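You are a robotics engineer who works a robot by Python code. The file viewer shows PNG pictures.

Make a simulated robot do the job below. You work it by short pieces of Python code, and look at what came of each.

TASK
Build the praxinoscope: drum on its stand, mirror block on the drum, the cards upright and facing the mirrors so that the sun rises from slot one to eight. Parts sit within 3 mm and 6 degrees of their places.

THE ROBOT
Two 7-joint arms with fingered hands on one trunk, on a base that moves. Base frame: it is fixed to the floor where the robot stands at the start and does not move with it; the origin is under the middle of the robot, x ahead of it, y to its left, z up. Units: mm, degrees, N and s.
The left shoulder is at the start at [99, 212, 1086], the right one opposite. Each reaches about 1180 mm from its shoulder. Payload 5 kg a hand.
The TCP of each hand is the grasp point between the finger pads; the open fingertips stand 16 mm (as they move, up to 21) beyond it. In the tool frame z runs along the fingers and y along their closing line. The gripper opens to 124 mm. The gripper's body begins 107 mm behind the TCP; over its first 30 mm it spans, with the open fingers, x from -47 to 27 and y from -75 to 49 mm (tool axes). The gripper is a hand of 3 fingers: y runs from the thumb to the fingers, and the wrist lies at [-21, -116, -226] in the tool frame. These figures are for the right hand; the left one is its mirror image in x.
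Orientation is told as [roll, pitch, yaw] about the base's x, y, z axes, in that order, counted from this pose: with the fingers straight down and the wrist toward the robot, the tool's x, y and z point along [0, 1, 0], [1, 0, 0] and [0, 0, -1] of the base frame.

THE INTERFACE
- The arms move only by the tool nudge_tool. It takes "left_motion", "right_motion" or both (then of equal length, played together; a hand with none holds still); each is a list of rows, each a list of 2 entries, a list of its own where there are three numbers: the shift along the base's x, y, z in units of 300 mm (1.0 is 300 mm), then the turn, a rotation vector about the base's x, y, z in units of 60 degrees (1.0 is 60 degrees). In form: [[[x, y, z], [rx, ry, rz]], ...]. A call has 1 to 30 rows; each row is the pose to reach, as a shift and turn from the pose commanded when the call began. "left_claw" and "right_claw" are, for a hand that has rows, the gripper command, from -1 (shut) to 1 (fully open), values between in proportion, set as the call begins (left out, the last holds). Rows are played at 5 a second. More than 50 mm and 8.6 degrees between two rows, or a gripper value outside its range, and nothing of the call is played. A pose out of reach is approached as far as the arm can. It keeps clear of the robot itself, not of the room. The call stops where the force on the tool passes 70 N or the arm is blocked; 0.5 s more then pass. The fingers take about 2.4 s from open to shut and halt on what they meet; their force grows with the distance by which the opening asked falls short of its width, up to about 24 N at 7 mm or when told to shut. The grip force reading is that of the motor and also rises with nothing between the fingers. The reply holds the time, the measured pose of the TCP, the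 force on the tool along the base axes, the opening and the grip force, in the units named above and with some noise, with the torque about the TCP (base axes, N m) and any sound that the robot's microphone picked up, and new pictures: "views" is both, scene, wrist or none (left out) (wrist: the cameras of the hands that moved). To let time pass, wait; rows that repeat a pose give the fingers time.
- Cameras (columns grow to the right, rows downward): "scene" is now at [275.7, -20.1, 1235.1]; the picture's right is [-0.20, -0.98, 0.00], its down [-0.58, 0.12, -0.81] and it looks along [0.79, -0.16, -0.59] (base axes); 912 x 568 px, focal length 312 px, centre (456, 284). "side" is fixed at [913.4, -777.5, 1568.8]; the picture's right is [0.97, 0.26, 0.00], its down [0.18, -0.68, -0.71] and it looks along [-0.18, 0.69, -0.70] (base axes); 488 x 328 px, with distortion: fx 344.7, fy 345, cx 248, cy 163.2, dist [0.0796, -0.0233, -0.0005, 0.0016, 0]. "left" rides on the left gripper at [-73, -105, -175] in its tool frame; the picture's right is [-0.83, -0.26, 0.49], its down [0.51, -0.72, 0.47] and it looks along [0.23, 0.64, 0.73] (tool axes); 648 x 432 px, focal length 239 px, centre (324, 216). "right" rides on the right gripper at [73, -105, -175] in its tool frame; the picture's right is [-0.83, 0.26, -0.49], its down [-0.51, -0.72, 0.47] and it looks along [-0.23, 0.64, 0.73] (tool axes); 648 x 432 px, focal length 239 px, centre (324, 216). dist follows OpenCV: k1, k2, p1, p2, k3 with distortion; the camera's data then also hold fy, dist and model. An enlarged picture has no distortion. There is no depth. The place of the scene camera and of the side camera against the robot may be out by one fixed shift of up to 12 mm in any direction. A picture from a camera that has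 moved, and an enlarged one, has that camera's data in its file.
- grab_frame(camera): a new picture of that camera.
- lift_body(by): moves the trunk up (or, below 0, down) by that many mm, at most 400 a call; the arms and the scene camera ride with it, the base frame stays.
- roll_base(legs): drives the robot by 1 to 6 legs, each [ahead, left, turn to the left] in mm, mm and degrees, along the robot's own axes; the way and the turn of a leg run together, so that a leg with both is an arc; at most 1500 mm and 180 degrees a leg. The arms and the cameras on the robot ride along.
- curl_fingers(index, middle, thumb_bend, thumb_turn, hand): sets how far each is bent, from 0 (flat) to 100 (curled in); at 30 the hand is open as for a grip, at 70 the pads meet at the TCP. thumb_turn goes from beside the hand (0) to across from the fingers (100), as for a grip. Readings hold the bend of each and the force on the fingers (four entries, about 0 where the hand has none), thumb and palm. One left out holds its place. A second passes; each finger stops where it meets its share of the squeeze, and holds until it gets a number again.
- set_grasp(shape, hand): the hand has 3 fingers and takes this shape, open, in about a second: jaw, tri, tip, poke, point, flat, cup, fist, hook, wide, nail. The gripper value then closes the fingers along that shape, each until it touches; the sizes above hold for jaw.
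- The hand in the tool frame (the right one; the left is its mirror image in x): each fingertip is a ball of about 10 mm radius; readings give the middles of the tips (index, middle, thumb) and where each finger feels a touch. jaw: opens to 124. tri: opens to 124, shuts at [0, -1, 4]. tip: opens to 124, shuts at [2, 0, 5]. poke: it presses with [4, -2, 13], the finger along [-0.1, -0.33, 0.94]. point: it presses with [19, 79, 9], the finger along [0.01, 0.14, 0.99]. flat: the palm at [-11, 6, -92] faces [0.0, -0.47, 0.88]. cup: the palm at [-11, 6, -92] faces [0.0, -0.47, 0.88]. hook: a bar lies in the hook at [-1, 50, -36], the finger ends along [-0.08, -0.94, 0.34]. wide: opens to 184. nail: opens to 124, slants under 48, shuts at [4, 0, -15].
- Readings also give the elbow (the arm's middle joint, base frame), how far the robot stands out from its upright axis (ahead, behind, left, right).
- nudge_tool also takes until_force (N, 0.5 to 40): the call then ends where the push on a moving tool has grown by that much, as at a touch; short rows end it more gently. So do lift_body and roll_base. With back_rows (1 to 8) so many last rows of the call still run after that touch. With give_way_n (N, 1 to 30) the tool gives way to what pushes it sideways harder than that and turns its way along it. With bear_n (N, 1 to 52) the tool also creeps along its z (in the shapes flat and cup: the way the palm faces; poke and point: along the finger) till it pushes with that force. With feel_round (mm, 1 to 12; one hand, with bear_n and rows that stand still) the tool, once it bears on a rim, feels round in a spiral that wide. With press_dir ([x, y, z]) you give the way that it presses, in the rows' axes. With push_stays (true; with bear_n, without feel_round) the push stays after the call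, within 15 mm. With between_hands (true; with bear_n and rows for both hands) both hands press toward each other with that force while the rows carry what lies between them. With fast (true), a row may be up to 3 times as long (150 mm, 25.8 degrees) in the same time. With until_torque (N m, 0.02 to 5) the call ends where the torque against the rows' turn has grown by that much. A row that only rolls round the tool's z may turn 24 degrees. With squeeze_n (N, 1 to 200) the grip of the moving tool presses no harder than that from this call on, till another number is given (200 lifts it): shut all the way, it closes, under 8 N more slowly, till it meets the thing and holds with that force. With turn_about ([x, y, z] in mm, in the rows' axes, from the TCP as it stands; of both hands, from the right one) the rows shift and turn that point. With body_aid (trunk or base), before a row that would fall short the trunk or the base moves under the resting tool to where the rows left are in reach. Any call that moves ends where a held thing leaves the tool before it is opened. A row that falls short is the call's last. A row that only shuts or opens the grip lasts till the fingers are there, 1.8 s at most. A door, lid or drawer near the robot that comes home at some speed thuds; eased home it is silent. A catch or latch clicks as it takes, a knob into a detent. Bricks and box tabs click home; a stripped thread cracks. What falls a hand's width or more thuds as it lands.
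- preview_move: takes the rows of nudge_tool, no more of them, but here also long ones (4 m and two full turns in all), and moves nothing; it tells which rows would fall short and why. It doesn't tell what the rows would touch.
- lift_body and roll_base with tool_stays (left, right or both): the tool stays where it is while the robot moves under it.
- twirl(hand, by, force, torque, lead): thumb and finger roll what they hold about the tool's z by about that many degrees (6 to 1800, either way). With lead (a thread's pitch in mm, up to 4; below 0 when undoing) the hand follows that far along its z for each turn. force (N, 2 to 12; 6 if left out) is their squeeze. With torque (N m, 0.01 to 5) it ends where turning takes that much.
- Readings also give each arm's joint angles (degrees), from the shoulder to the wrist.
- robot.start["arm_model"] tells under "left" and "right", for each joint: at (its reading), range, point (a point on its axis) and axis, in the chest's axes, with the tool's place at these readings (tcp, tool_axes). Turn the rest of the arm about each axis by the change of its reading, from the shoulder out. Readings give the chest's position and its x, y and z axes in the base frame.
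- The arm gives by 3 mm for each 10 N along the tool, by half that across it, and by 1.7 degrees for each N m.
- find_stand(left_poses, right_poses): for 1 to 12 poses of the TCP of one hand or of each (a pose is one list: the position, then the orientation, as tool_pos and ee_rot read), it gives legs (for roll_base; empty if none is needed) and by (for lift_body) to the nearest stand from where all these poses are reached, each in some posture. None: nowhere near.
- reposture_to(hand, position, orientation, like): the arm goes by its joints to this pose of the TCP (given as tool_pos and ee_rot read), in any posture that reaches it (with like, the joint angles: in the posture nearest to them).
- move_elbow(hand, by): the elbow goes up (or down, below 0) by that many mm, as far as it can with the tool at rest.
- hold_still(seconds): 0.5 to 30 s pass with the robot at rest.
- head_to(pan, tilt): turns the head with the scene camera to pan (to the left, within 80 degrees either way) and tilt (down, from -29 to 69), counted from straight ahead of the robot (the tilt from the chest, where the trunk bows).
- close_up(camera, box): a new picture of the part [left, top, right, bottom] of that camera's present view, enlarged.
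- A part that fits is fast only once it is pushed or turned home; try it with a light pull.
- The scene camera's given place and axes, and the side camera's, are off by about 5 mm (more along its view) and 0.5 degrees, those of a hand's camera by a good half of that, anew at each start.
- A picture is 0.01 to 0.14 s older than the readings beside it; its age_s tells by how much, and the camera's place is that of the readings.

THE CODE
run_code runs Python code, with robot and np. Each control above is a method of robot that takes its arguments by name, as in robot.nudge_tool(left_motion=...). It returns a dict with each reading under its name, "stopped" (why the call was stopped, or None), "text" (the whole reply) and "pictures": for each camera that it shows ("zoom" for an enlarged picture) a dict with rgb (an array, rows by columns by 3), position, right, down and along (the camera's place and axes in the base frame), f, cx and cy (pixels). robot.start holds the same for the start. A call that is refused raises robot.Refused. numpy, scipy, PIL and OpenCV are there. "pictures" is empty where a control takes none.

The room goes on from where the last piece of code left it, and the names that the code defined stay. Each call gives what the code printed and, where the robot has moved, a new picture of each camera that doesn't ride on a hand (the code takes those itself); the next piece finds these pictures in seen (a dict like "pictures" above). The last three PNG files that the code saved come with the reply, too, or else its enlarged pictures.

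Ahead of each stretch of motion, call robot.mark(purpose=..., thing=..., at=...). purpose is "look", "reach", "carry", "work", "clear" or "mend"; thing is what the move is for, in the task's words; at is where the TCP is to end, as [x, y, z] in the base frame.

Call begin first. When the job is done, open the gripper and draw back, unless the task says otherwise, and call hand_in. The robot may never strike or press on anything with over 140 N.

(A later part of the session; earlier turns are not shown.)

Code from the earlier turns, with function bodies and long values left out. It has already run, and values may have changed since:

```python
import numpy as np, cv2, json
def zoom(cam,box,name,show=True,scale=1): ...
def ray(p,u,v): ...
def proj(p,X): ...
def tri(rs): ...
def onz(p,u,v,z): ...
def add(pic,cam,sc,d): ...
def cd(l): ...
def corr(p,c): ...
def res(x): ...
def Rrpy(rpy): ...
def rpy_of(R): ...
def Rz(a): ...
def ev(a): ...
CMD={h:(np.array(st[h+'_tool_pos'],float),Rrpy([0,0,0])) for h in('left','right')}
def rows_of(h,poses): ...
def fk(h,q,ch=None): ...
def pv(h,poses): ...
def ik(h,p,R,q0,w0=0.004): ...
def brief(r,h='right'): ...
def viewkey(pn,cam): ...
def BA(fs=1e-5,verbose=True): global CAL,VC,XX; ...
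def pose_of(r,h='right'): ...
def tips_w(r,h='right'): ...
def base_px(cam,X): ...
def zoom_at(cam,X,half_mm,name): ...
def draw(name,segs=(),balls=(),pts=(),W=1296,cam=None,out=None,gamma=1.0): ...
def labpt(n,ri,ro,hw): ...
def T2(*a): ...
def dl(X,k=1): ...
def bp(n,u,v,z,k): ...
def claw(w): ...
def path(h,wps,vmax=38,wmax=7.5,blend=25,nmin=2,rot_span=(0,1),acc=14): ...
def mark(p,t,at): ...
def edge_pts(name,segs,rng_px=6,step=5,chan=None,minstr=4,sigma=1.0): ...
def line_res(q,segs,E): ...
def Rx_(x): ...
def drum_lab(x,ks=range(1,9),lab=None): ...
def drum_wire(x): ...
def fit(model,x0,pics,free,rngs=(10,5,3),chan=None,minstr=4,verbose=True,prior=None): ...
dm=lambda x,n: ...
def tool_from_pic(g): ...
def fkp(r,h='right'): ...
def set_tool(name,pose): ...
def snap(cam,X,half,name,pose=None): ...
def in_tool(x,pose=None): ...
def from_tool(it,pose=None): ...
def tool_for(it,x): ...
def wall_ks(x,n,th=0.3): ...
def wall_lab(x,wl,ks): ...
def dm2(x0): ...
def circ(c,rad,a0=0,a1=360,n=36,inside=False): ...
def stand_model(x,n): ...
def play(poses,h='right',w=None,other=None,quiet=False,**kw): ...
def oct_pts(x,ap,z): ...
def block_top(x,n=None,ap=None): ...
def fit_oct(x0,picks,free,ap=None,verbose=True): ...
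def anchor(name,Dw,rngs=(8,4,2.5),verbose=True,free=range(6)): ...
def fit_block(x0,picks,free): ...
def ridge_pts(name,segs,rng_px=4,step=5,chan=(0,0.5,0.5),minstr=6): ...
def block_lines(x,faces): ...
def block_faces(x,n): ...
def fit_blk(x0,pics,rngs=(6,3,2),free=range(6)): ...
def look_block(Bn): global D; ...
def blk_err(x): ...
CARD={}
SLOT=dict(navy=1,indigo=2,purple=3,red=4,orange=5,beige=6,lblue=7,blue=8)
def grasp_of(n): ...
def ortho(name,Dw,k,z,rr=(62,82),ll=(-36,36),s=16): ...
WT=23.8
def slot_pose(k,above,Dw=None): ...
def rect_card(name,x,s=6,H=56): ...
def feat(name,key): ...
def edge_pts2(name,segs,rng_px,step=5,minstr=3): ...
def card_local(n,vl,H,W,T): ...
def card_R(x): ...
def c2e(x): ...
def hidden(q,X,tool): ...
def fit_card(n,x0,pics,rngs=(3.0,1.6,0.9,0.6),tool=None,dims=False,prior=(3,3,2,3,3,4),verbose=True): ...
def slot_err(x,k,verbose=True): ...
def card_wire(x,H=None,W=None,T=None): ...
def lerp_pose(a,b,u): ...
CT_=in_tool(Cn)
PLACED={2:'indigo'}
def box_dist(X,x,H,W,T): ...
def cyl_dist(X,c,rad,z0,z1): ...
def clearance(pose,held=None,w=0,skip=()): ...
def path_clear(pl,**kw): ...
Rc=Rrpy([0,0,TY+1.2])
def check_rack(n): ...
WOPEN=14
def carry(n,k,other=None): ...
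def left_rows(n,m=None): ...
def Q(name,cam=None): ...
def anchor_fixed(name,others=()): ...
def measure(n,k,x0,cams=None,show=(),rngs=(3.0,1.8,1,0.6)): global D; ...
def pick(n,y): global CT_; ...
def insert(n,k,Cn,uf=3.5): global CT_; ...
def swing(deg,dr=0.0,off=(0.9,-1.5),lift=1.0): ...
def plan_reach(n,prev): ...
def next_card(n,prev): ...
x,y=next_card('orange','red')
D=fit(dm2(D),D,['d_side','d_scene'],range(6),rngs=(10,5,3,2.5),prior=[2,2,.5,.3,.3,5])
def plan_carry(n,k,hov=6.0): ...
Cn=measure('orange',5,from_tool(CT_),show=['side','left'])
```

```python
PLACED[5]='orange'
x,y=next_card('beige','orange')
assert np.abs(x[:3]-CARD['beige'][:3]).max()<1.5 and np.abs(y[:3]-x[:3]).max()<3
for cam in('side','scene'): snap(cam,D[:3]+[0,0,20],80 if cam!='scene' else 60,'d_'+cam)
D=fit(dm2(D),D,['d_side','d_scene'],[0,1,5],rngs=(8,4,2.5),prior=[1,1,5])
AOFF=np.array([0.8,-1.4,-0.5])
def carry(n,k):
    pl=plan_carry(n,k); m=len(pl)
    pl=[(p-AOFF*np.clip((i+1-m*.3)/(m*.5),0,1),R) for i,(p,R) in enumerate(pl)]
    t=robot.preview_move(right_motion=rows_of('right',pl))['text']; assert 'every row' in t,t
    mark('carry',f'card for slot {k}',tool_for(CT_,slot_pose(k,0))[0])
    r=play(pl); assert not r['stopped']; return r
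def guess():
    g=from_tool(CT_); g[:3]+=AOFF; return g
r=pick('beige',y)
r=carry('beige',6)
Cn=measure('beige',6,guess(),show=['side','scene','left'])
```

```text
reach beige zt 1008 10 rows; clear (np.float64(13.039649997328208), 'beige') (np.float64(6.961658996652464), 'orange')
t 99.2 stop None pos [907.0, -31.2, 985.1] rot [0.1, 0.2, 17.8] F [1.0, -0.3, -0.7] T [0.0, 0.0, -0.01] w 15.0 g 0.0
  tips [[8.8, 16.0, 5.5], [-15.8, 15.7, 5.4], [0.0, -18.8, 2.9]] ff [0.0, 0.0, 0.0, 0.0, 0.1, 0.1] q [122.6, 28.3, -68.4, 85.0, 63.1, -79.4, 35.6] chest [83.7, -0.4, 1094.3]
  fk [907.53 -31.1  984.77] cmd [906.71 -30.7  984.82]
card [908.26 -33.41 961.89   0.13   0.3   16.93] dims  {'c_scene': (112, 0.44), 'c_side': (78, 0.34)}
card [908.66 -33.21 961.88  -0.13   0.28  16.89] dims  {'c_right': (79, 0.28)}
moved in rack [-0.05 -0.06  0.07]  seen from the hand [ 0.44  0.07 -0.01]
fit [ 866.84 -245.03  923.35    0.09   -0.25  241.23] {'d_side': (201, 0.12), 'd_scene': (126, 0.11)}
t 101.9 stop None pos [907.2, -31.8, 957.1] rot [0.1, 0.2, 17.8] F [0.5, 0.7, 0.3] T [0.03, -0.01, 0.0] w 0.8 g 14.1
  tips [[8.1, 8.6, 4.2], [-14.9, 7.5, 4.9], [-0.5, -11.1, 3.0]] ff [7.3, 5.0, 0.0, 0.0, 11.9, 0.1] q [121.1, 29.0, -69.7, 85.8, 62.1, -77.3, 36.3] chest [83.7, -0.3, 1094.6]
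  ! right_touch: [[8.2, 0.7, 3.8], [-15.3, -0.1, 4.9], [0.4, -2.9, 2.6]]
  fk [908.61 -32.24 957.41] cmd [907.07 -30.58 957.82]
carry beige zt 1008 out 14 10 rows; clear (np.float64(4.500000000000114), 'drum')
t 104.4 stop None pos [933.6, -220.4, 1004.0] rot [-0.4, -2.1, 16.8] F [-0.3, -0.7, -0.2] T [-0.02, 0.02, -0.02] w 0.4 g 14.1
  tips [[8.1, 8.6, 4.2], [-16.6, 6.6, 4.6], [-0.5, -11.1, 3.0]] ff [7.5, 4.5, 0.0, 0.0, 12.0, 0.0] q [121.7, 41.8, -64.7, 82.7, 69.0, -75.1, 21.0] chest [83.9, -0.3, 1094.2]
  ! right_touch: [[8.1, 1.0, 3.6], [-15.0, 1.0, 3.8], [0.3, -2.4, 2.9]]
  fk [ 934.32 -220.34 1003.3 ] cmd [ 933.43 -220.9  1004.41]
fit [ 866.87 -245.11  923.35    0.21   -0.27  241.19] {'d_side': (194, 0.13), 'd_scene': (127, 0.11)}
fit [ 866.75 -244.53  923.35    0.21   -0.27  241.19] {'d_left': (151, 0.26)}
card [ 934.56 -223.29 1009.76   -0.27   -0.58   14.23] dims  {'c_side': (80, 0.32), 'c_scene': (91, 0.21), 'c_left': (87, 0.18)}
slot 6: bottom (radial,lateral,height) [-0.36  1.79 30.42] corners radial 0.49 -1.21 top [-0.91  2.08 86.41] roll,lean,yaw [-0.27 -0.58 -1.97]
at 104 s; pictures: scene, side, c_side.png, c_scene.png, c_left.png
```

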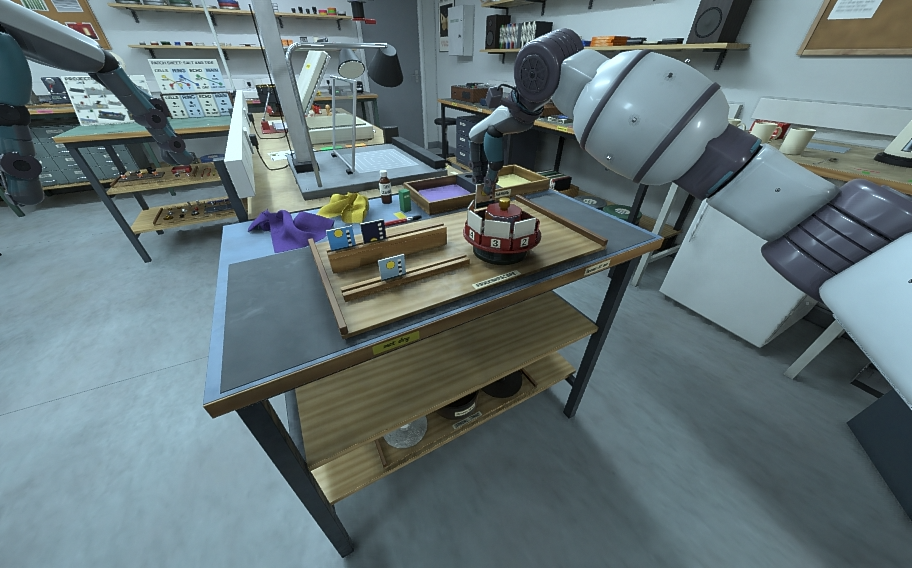

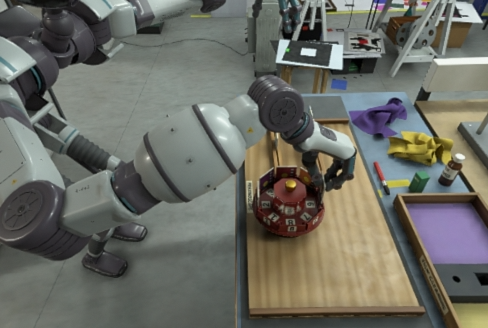

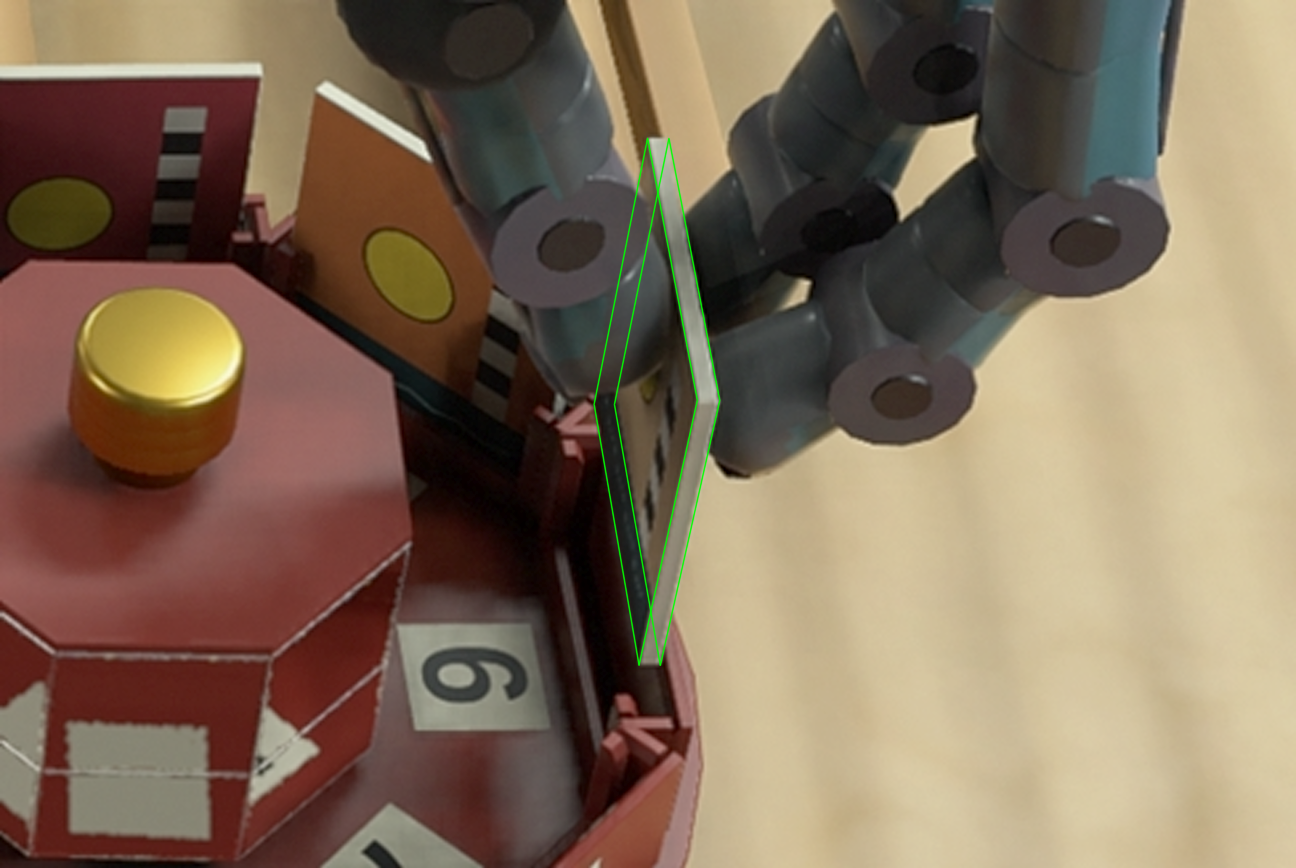

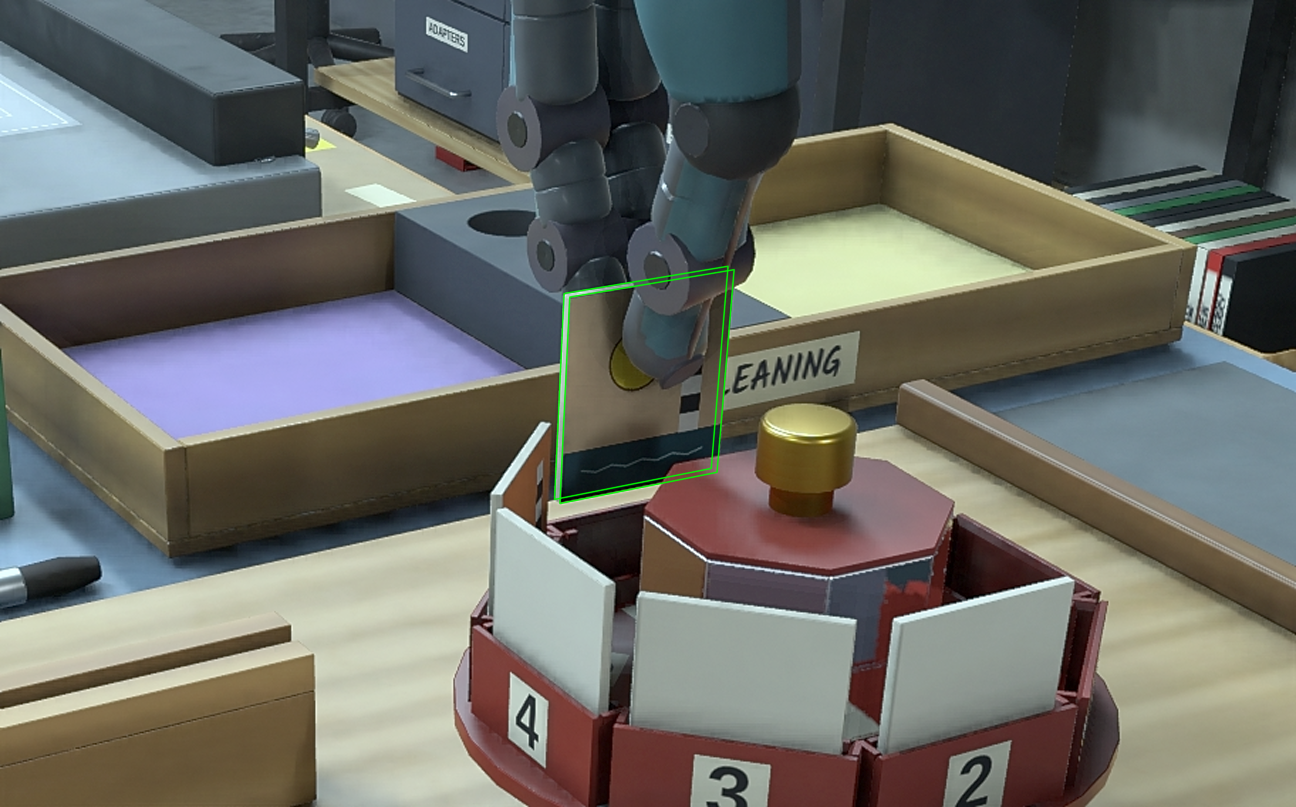

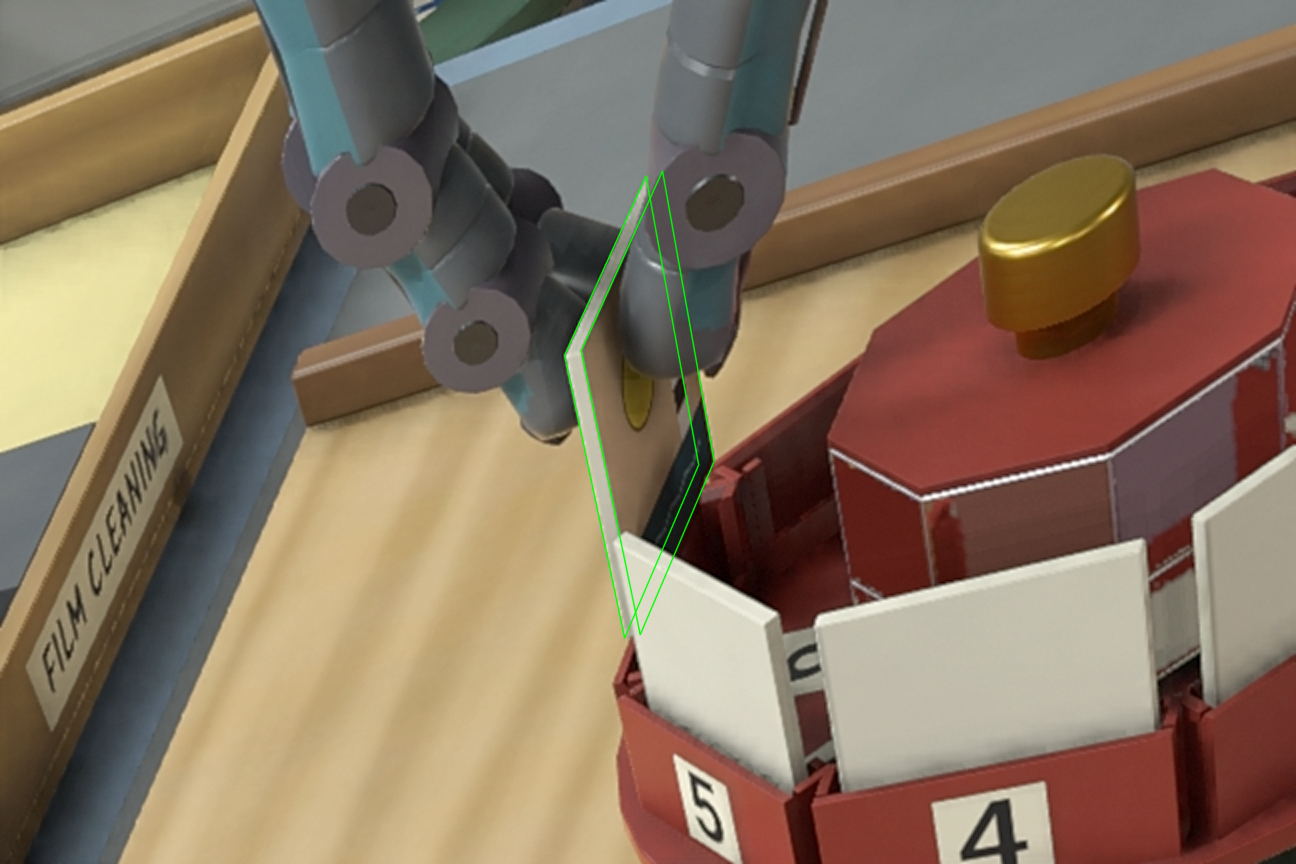

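```python
r=insert('beige',6,Cn)
Cn=measure('beige',6,from_tool(CT_),show=['side'])
```

```text
t 106.9 stop None pos [935.1, -223.7, 973.8] rot [0.1, -1.5, 18.9] F [-0.4, 0.7, -0.1] T [0.01, -0.02, 0.01] w 0.4 g 14.1
  tips [[8.1, 8.6, 4.2], [-16.6, 6.6, 4.6], [-0.5, -11.1, 3.0]] ff [7.5, 4.5, 0.1, 0.0, 11.9, 0.0] q [119.3, 42.1, -64.3, 82.3, 69.7, -73.3, 18.3] chest [83.7, -0.3, 1094.3]
  ! right_touch: [[8.2, 0.3, 4.0], [-14.8, -0.2, 3.9], [-0.4, -3.5, 2.2]]
  fk [ 935.69 -222.83  974.77] cmd [ 934.74 -222.67  973.72]
fit [ 866.8  -245.13  923.35    0.12   -0.26  241.16] {'d_side': (194, 0.16), 'd_scene': (122, 0.15)}
fit [ 866.62 -244.54  923.35    0.12   -0.26  241.16] {'d_left': (151, 0.2)}
card [ 935.88 -225.79  980.06    0.36    0.07   16.43] dims  {'c_side': (72, 0.19), 'c_scene': (49, 0.18), 'c_left': (57, 0.32)}
slot 6: bottom (radial,lateral,height) [-0.34 -0.29  0.71] corners radial -0.46 -0.22 top [-0.27 -0.64 56.71] roll,lean,yaw [0.36 0.07 0.28]
at 107 s; pictures: scene, side, c_side.png
```

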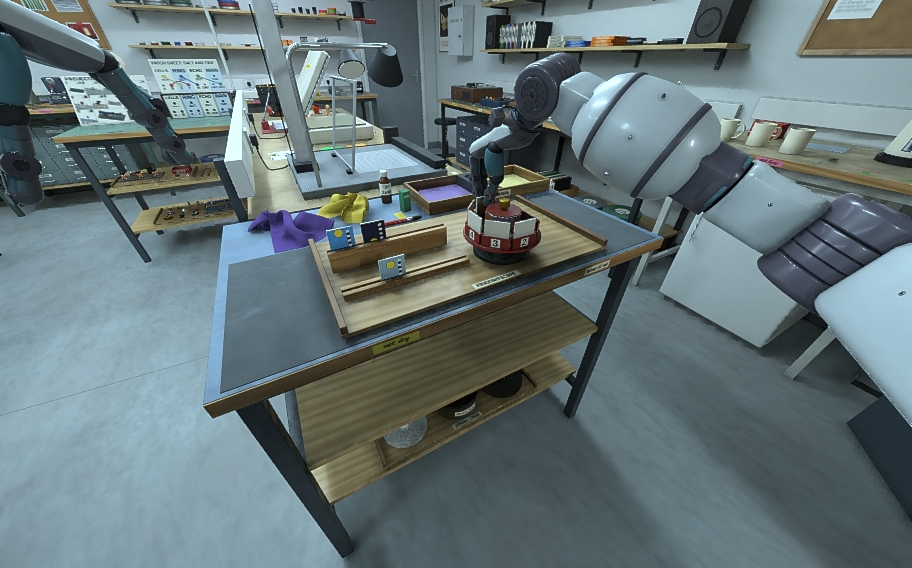

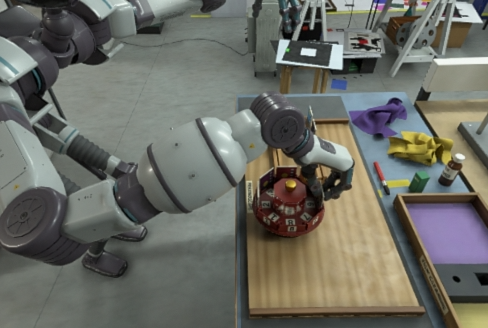

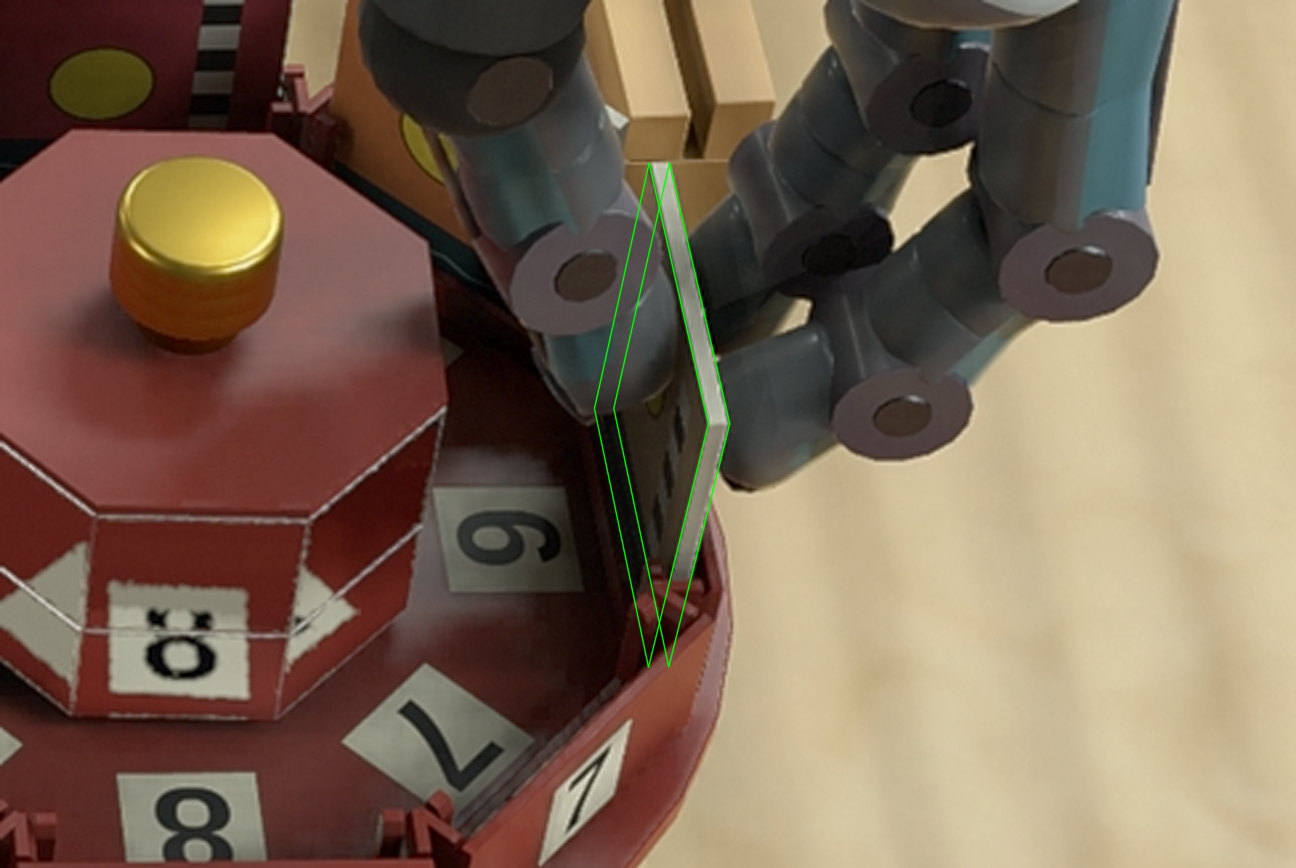

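```python
PLACED[6]='beige'
x,y=next_card('lblue','beige')
assert np.abs(x[:3]-CARD['lblue'][:3]).max()<1.5 and np.abs(y[:3]-x[:3]).max()<3
snap('side',D[:3]+[0,0,20],80,'d_side')
D=fit(dm2(D),D,['d_side'],[0,1,5],rngs=(8,4,2.5),prior=[1,1,5])
r=pick('lblue',y)
r=carry('lblue',7)
Cn=measure('lblue',7,guess(),show=['side','scene','left'])
```

```text
reach lblue zt 1007 12 rows; clear (np.float64(11.075950536036384), 'orange') (np.float64(11.075950536036384), 'orange')
t 111.0 stop None pos [787.3, 2.4, 955.2] rot [0.1, 0.0, 18.0] F [-0.8, 0.6, 0.1] T [-0.03, -0.04, 0.0] w 14.9 g 0.1
  tips [[8.7, 16.1, 4.9], [-15.7, 17.4, 4.0], [-0.2, -18.1, 3.0]] ff [0.0, 0.0, 0.0, 0.1, 0.1, 0.0] q [119.8, 33.0, -69.5, 105.9, 60.1, -84.4, 50.6] chest [84.0, -0.4, 1093.8]
  fk [787.35   0.81 954.98] cmd [786.85   1.95 954.83]
card [787.14  -0.91 932.52  -0.25  -0.55  16.19] dims  {'c_scene': (106, 0.3), 'c_side': (41, 0.5)}
card [788.64   0.24 932.52  -0.25   0.42  16.19] dims  {'c_right': (74, 0.69)}
moved in rack [-1.31  0.16  0.68]  seen from the hand [1.76 0.67 0.01]
fit [ 866.93 -245.05  923.35    0.12   -0.26  241.02] {'d_side': (201, 0.09)}
t 113.6 stop None pos [788.5, 3.6, 929.0] rot [0.3, -0.1, 18.1] F [-0.1, -0.9, 0.0] T [-0.01, -0.02, 0.03] w 0.1 g 14.5
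  tips [[7.6, 7.9, 4.2], [-14.9, 8.5, 4.6], [-0.7, -10.0, 2.7]] ff [6.7, 5.8, 0.1, 0.1, 12.2, 0.0] q [118.1, 33.3, -71.0, 106.3, 58.2, -82.5, 51.2] chest [83.3, -0.2, 1095.3]
  ! right_touch: [[9.3, 1.9, 3.6], [-14.4, 0.0, 5.2], [0.1, -1.9, 2.6]]
  fk [787.87   2.69 928.19] cmd [787.05   2.88 927.83]
carry lblue zt 1044 out 0 17 rows; clear (np.float64(4.343784472565978), 'beige')
t 117.4 stop None pos [930.2, -275.9, 1005.6] rot [0.2, -2.3, -28.5] F [-0.4, 0.5, 0.6] T [0.02, 0.04, 0.0] w 0.1 g 13.7
  tips [[9.4, 8.7, 3.9], [-15.9, 8.9, 5.0], [-0.7, -10.0, 2.7]] ff [7.5, 5.0, 0.1, 0.1, 12.4, 0.0] q [125.4, 41.0, -70.8, 85.3, 50.6, -93.4, 65.0] chest [82.7, -0.1, 1094.8]
  ! right_touch: [[8.7, 1.3, 4.4], [-15.1, -0.1, 5.6], [0.0, -2.0, 3.2]]
  fk [ 929.95 -275.49 1006.07] cmd [ 929.74 -275.46 1004.41]
fit [ 866.82 -245.13  923.35    0.07   -0.26  241.15] {'d_side': (179, 0.17), 'd_scene': (124, 0.13)}
fit [ 866.63 -244.46  923.35    0.07   -0.26  241.15] {'d_left': (153, 0.17)}
card [ 929.83 -279.1  1010.5     1.16   -0.77  -31.27] dims  {'c_side': (31, 0.28), 'c_scene': (52, 0.3), 'c_left': (95, 0.25)}
slot 7: bottom (radial,lateral,height) [ 0.38  1.76 31.17] corners radial 1.42 -0.66 top [-0.42  0.66 87.15] roll,lean,yaw [ 1.16 -0.77 -2.42]
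at 117 s; pictures: scene, side, c_side.png, c_scene.png, c_left.png
```

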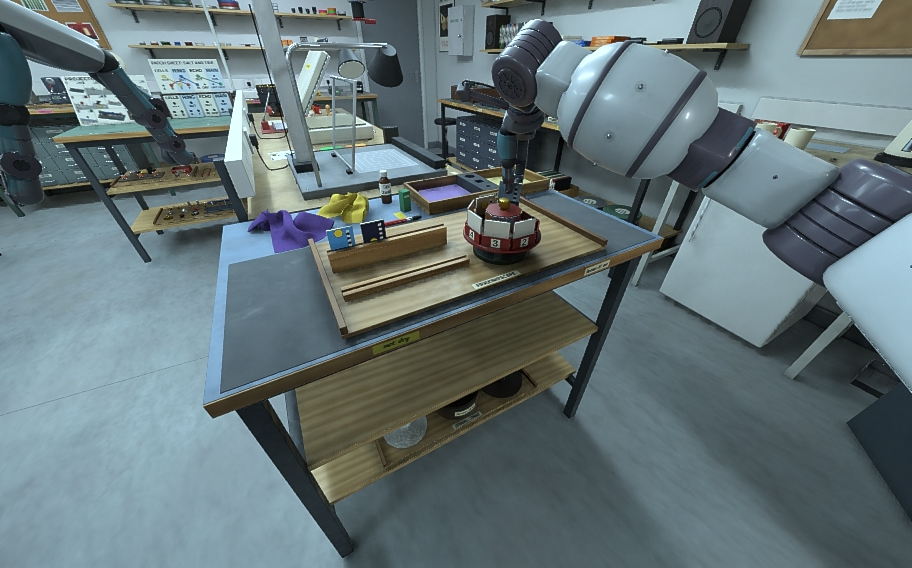

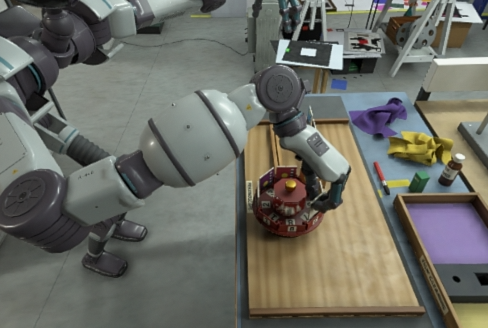

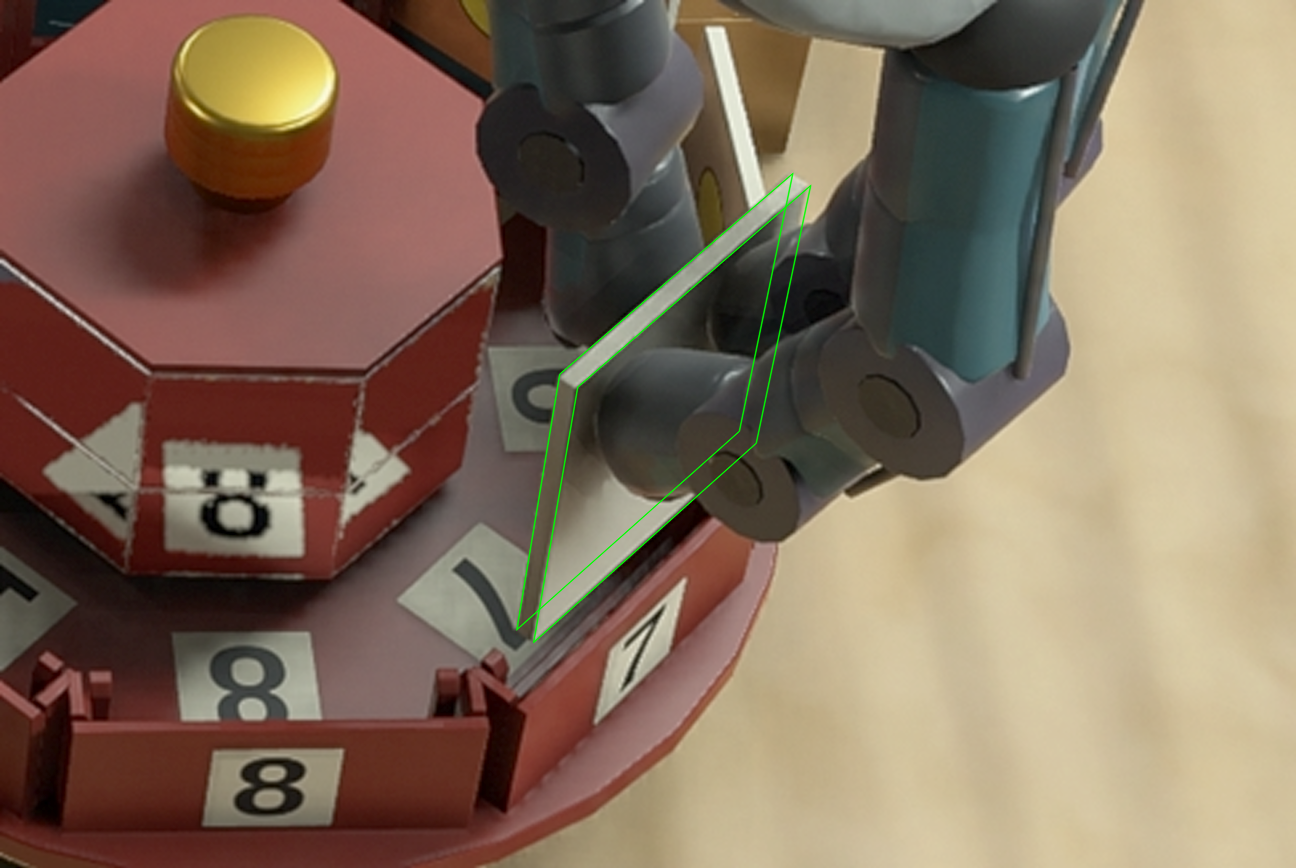

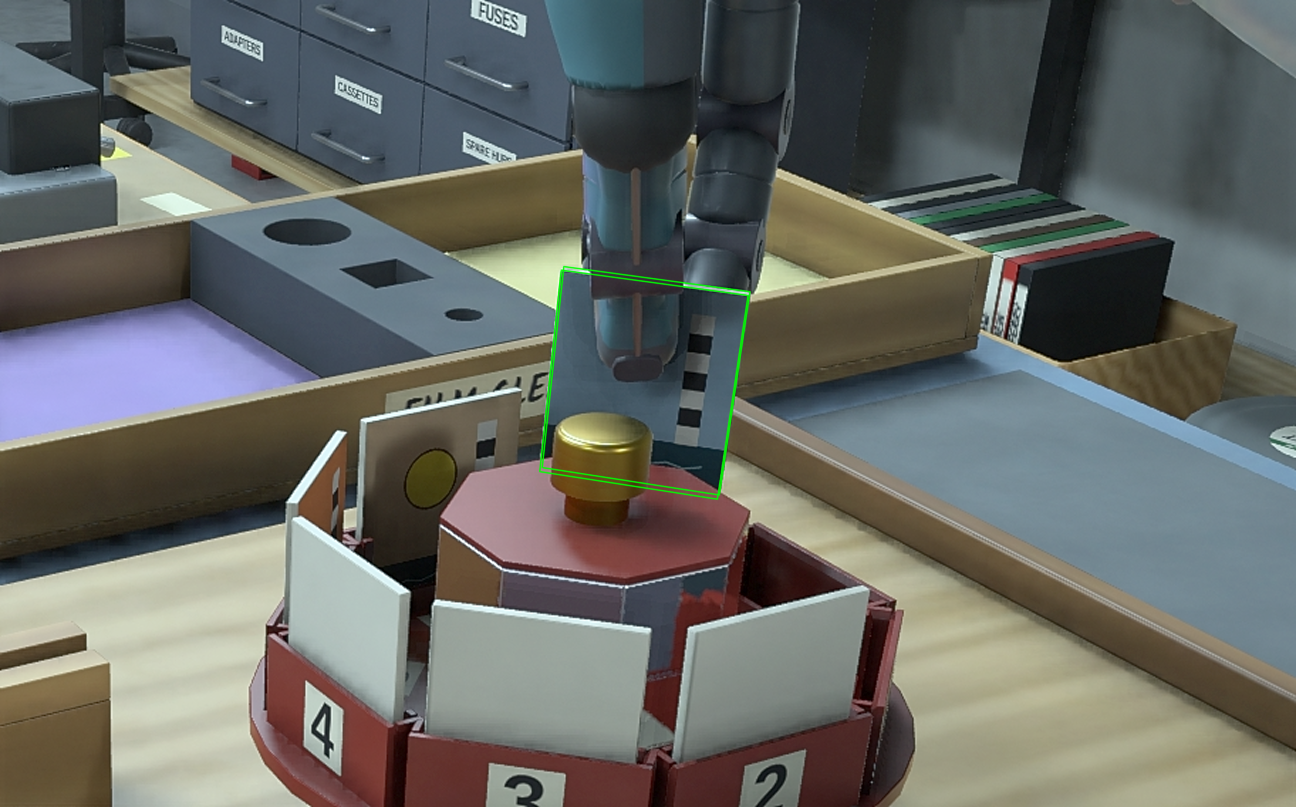

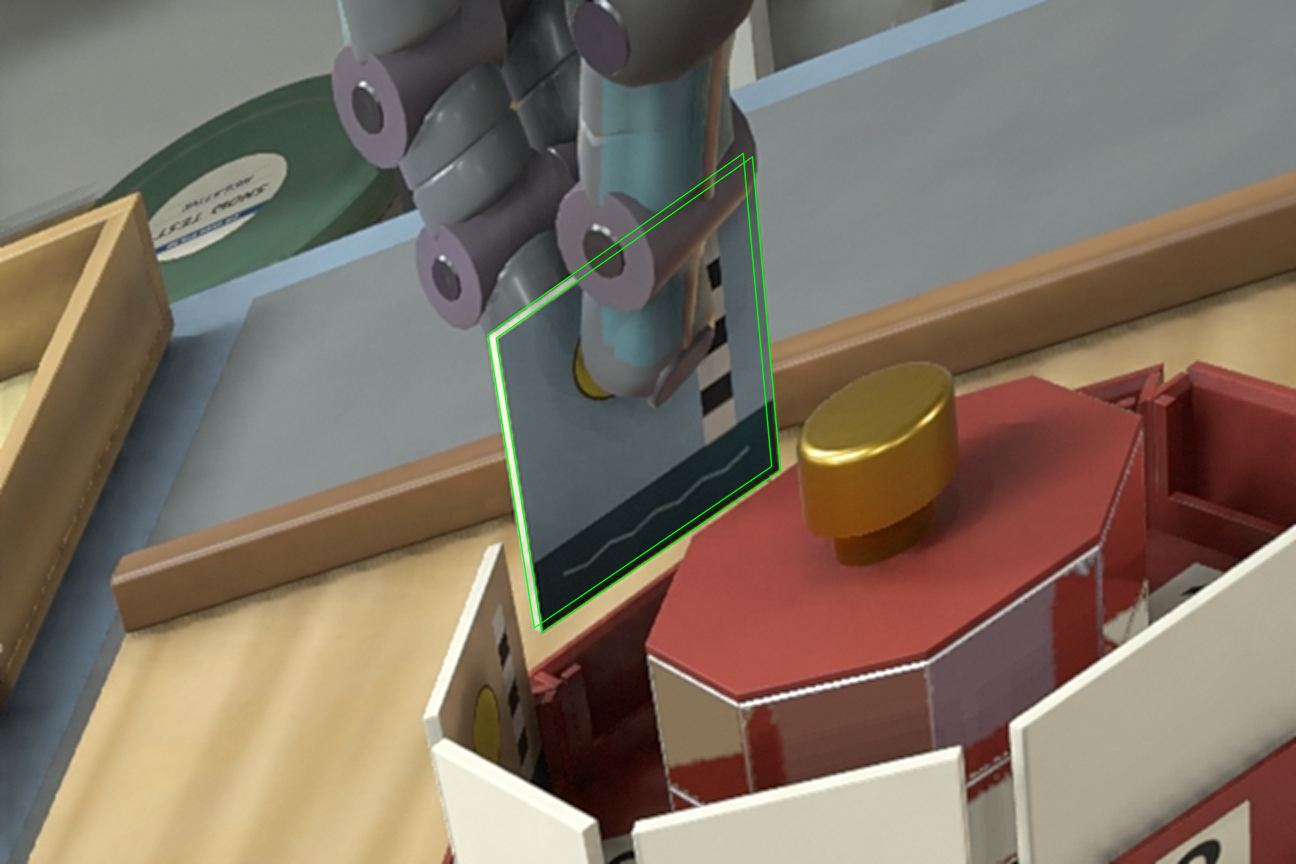

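```python
r=insert('lblue',7,Cn)
Cn=measure('lblue',7,from_tool(CT_),show=['side','left'])
```

```text
t 119.7 stop None pos [930.6, -275.2, 974.6] rot [-0.9, -1.2, -26.3] F [-0.4, 0.3, -0.4] T [0.01, 0.0, -0.02] w 0.1 g 14.3
  tips [[9.4, 8.7, 3.9], [-15.9, 8.9, 5.0], [-0.7, -10.0, 2.7]] ff [7.6, 5.0, 0.0, 0.1, 12.5, 0.0] q [123.1, 41.4, -70.9, 85.6, 50.4, -91.6, 63.1] chest [82.7, 0.0, 1094.8]
  ! right_touch: [[9.5, 0.8, 3.9], [-14.8, 0.1, 4.7], [0.5, -1.8, 3.1]]
  fk [ 929.61 -275.73  974.29] cmd [ 929.5  -276.31  972.93]
fit [ 866.84 -245.1   923.35    0.08   -0.23  241.12] {'d_side': (164, 0.16), 'd_scene': (121, 0.1)}
fit [ 866.62 -244.46  923.35    0.08   -0.23  241.12] {'d_left': (150, 0.17)}
card [ 929.83 -279.11  978.71   -0.35   -0.58  -28.78] dims  {'c_side': (21, 0.14), 'c_scene': (26, 0.11), 'c_left': (41, 0.16)}
slot 7: bottom (radial,lateral,height) [ 0.15  0.3  -0.64] corners radial 0.11 0.19 top [-0.42  0.64 55.36] roll,lean,yaw [-0.35 -0.58  0.1 ]
at 120 s; pictures: scene, side, c_side.png, c_left.png
```

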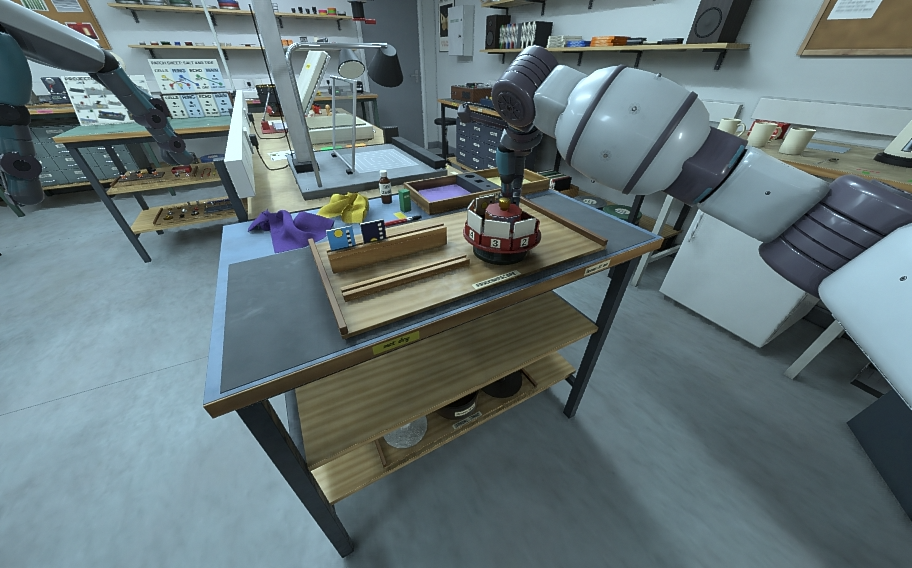

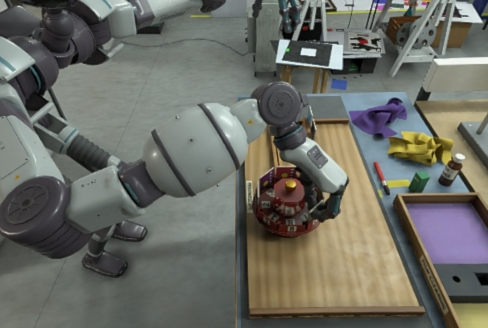

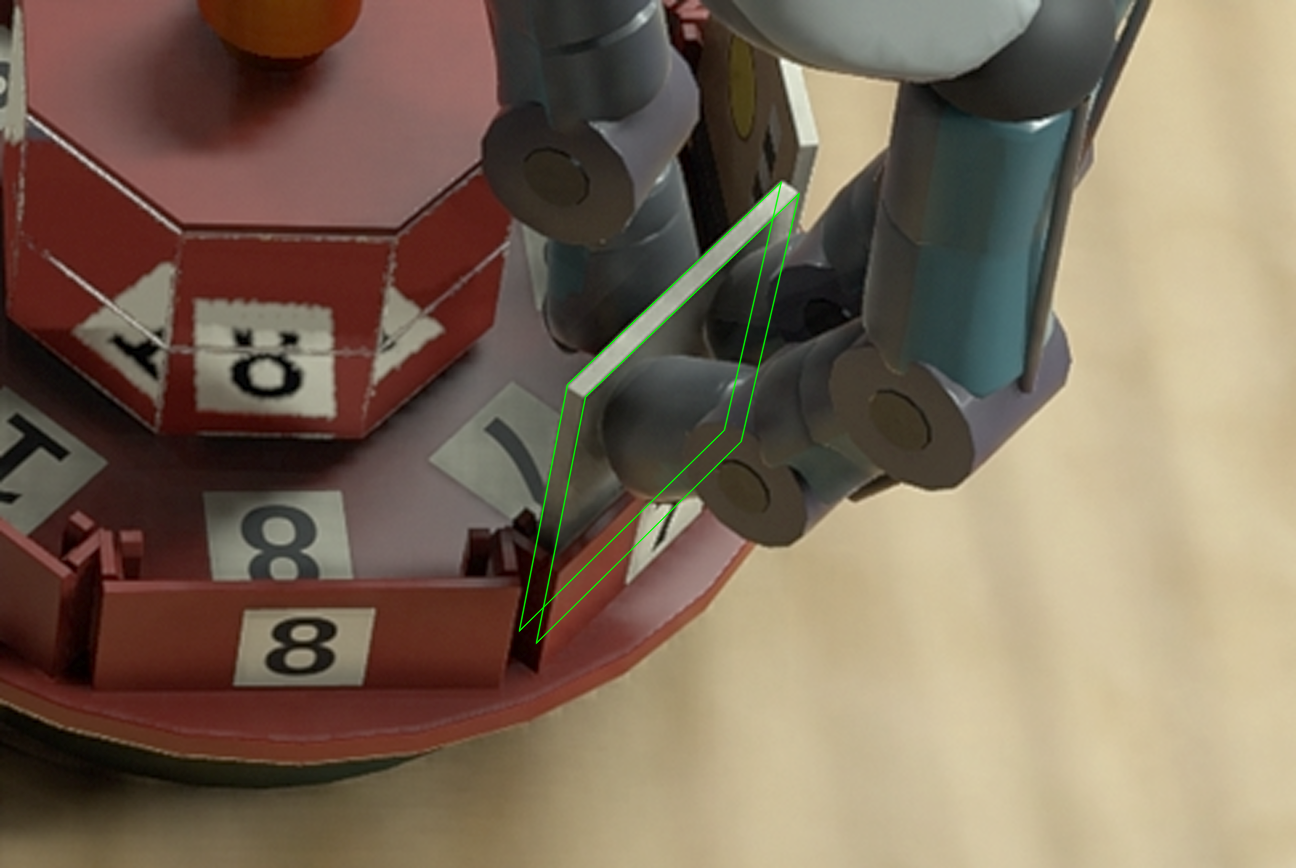

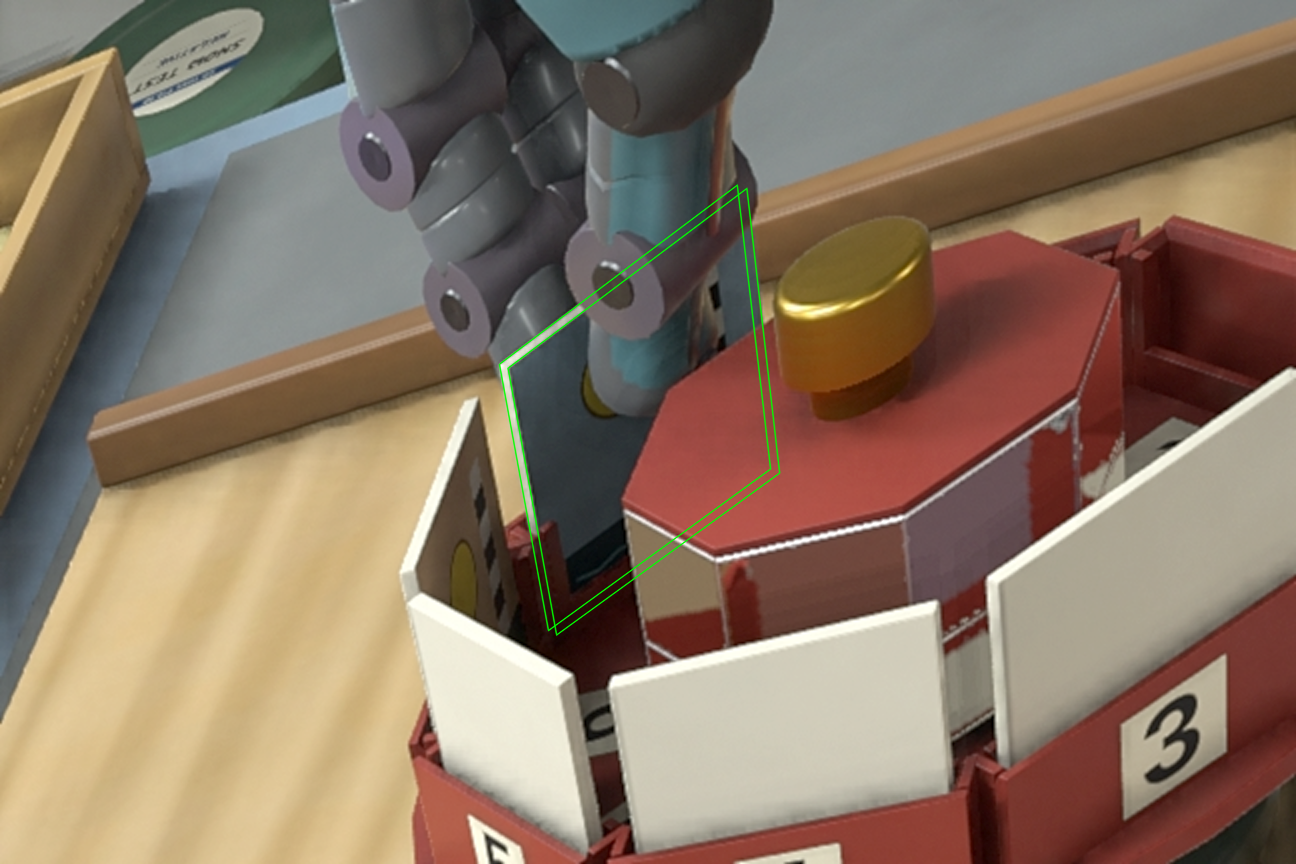

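```python
PLACED[7]='lblue'
r=swing(90,dr=0.0,off=(0.9,-1.0))
D[5]+=89; D[3:5]=0
for cam in('side','scene'): snap(cam,D[:3]+[0,0,20],80 if cam!='scene' else 60,'d_'+cam)
D=fit(dm2(D),D,['d_side','d_scene'],range(6),rngs=(10,5,3,2.5),prior=[2,2,.3,.3,.3,5])
assert abs(D[2]-923.3)<1 and not r['stopped']
x,y=next_card('blue','lblue')
snap('side',D[:3]+[0,0,20],80,'d_side')
D=fit(dm2(D),D,['d_side'],[0,1,5],rngs=(8,4,2.5),prior=[1,1,5])
draw('d_side',drum_wire(D),gamma=0.8)
```

```text
15 every row is in reach
t 123.1 stop None pos [900.0, -180.2, 973.4] rot [-1.1, -1.5, 63.8] F [0.7, 0.2, -0.8] T [0.05, -0.01, 0.01] w 0.1 g 14.2
  tips [[8.7, 9.0, 3.7], [-15.9, 8.9, 5.0], [-0.7, -10.0, 2.7]] ff [7.7, 5.7, 0.0, 0.0, 12.8, 0.0] q [117.8, 38.7, -60.5, 74.9, 95.3, -77.6, -30.7] chest [82.8, -0.2, 1097.5]
  ! right_touch: [[8.6, 2.4, 3.9], [-14.9, -0.1, 5.2], [-1.4, -1.6, 3.4]]
  fk [ 899.   -180.72  975.28] cmd [ 898.16 -180.54  973.93]
fit [ 866.58 -244.96  923.53   -0.24   -0.28  329.74] {'d_side': (133, 0.15), 'd_scene': (132, 0.15)}
reach blue zt 1007 12 rows; clear (np.float64(13.039649997328205), 'blue') (np.float64(8.705889839079052), 'lblue')
t 127.3 stop None pos [869.5, 94.6, 985.0] rot [0.1, -0.3, 17.9] F [-0.5, -0.8, -0.6] T [-0.03, 0.03, 0.0] w 15.6 g 0.0
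  tips [[7.8, 16.7, 4.1], [-16.0, 17.6, 4.4], [-0.1, -18.7, 2.9]] ff [0.1, 0.0, 0.1, 0.0, 0.0, 0.0] q [125.9, 19.2, -73.8, 86.0, 61.0, -80.5, 47.1] chest [83.7, -0.7, 1094.5]
  fk [869.76  94.35 984.63] cmd [868.56  95.88 984.42]
card [869.91  93.1  961.49  -0.03   0.    16.72] dims  {'c_scene': (91, 0.33), 'c_side': (76, 0.38)}
card [870.39  93.51 961.49  -0.05   0.52  16.72] dims  {'c_right': (70, 0.77)}
moved in rack [-0.26 -0.06  0.07]  seen from the hand [ 0.57  0.25 -0.  ]
fit [ 866.64 -244.93  923.53   -0.24   -0.28  329.63] {'d_side': (137, 0.1)}
at 127 s; pictures: scene, side, c_right.png, d_side.png
```

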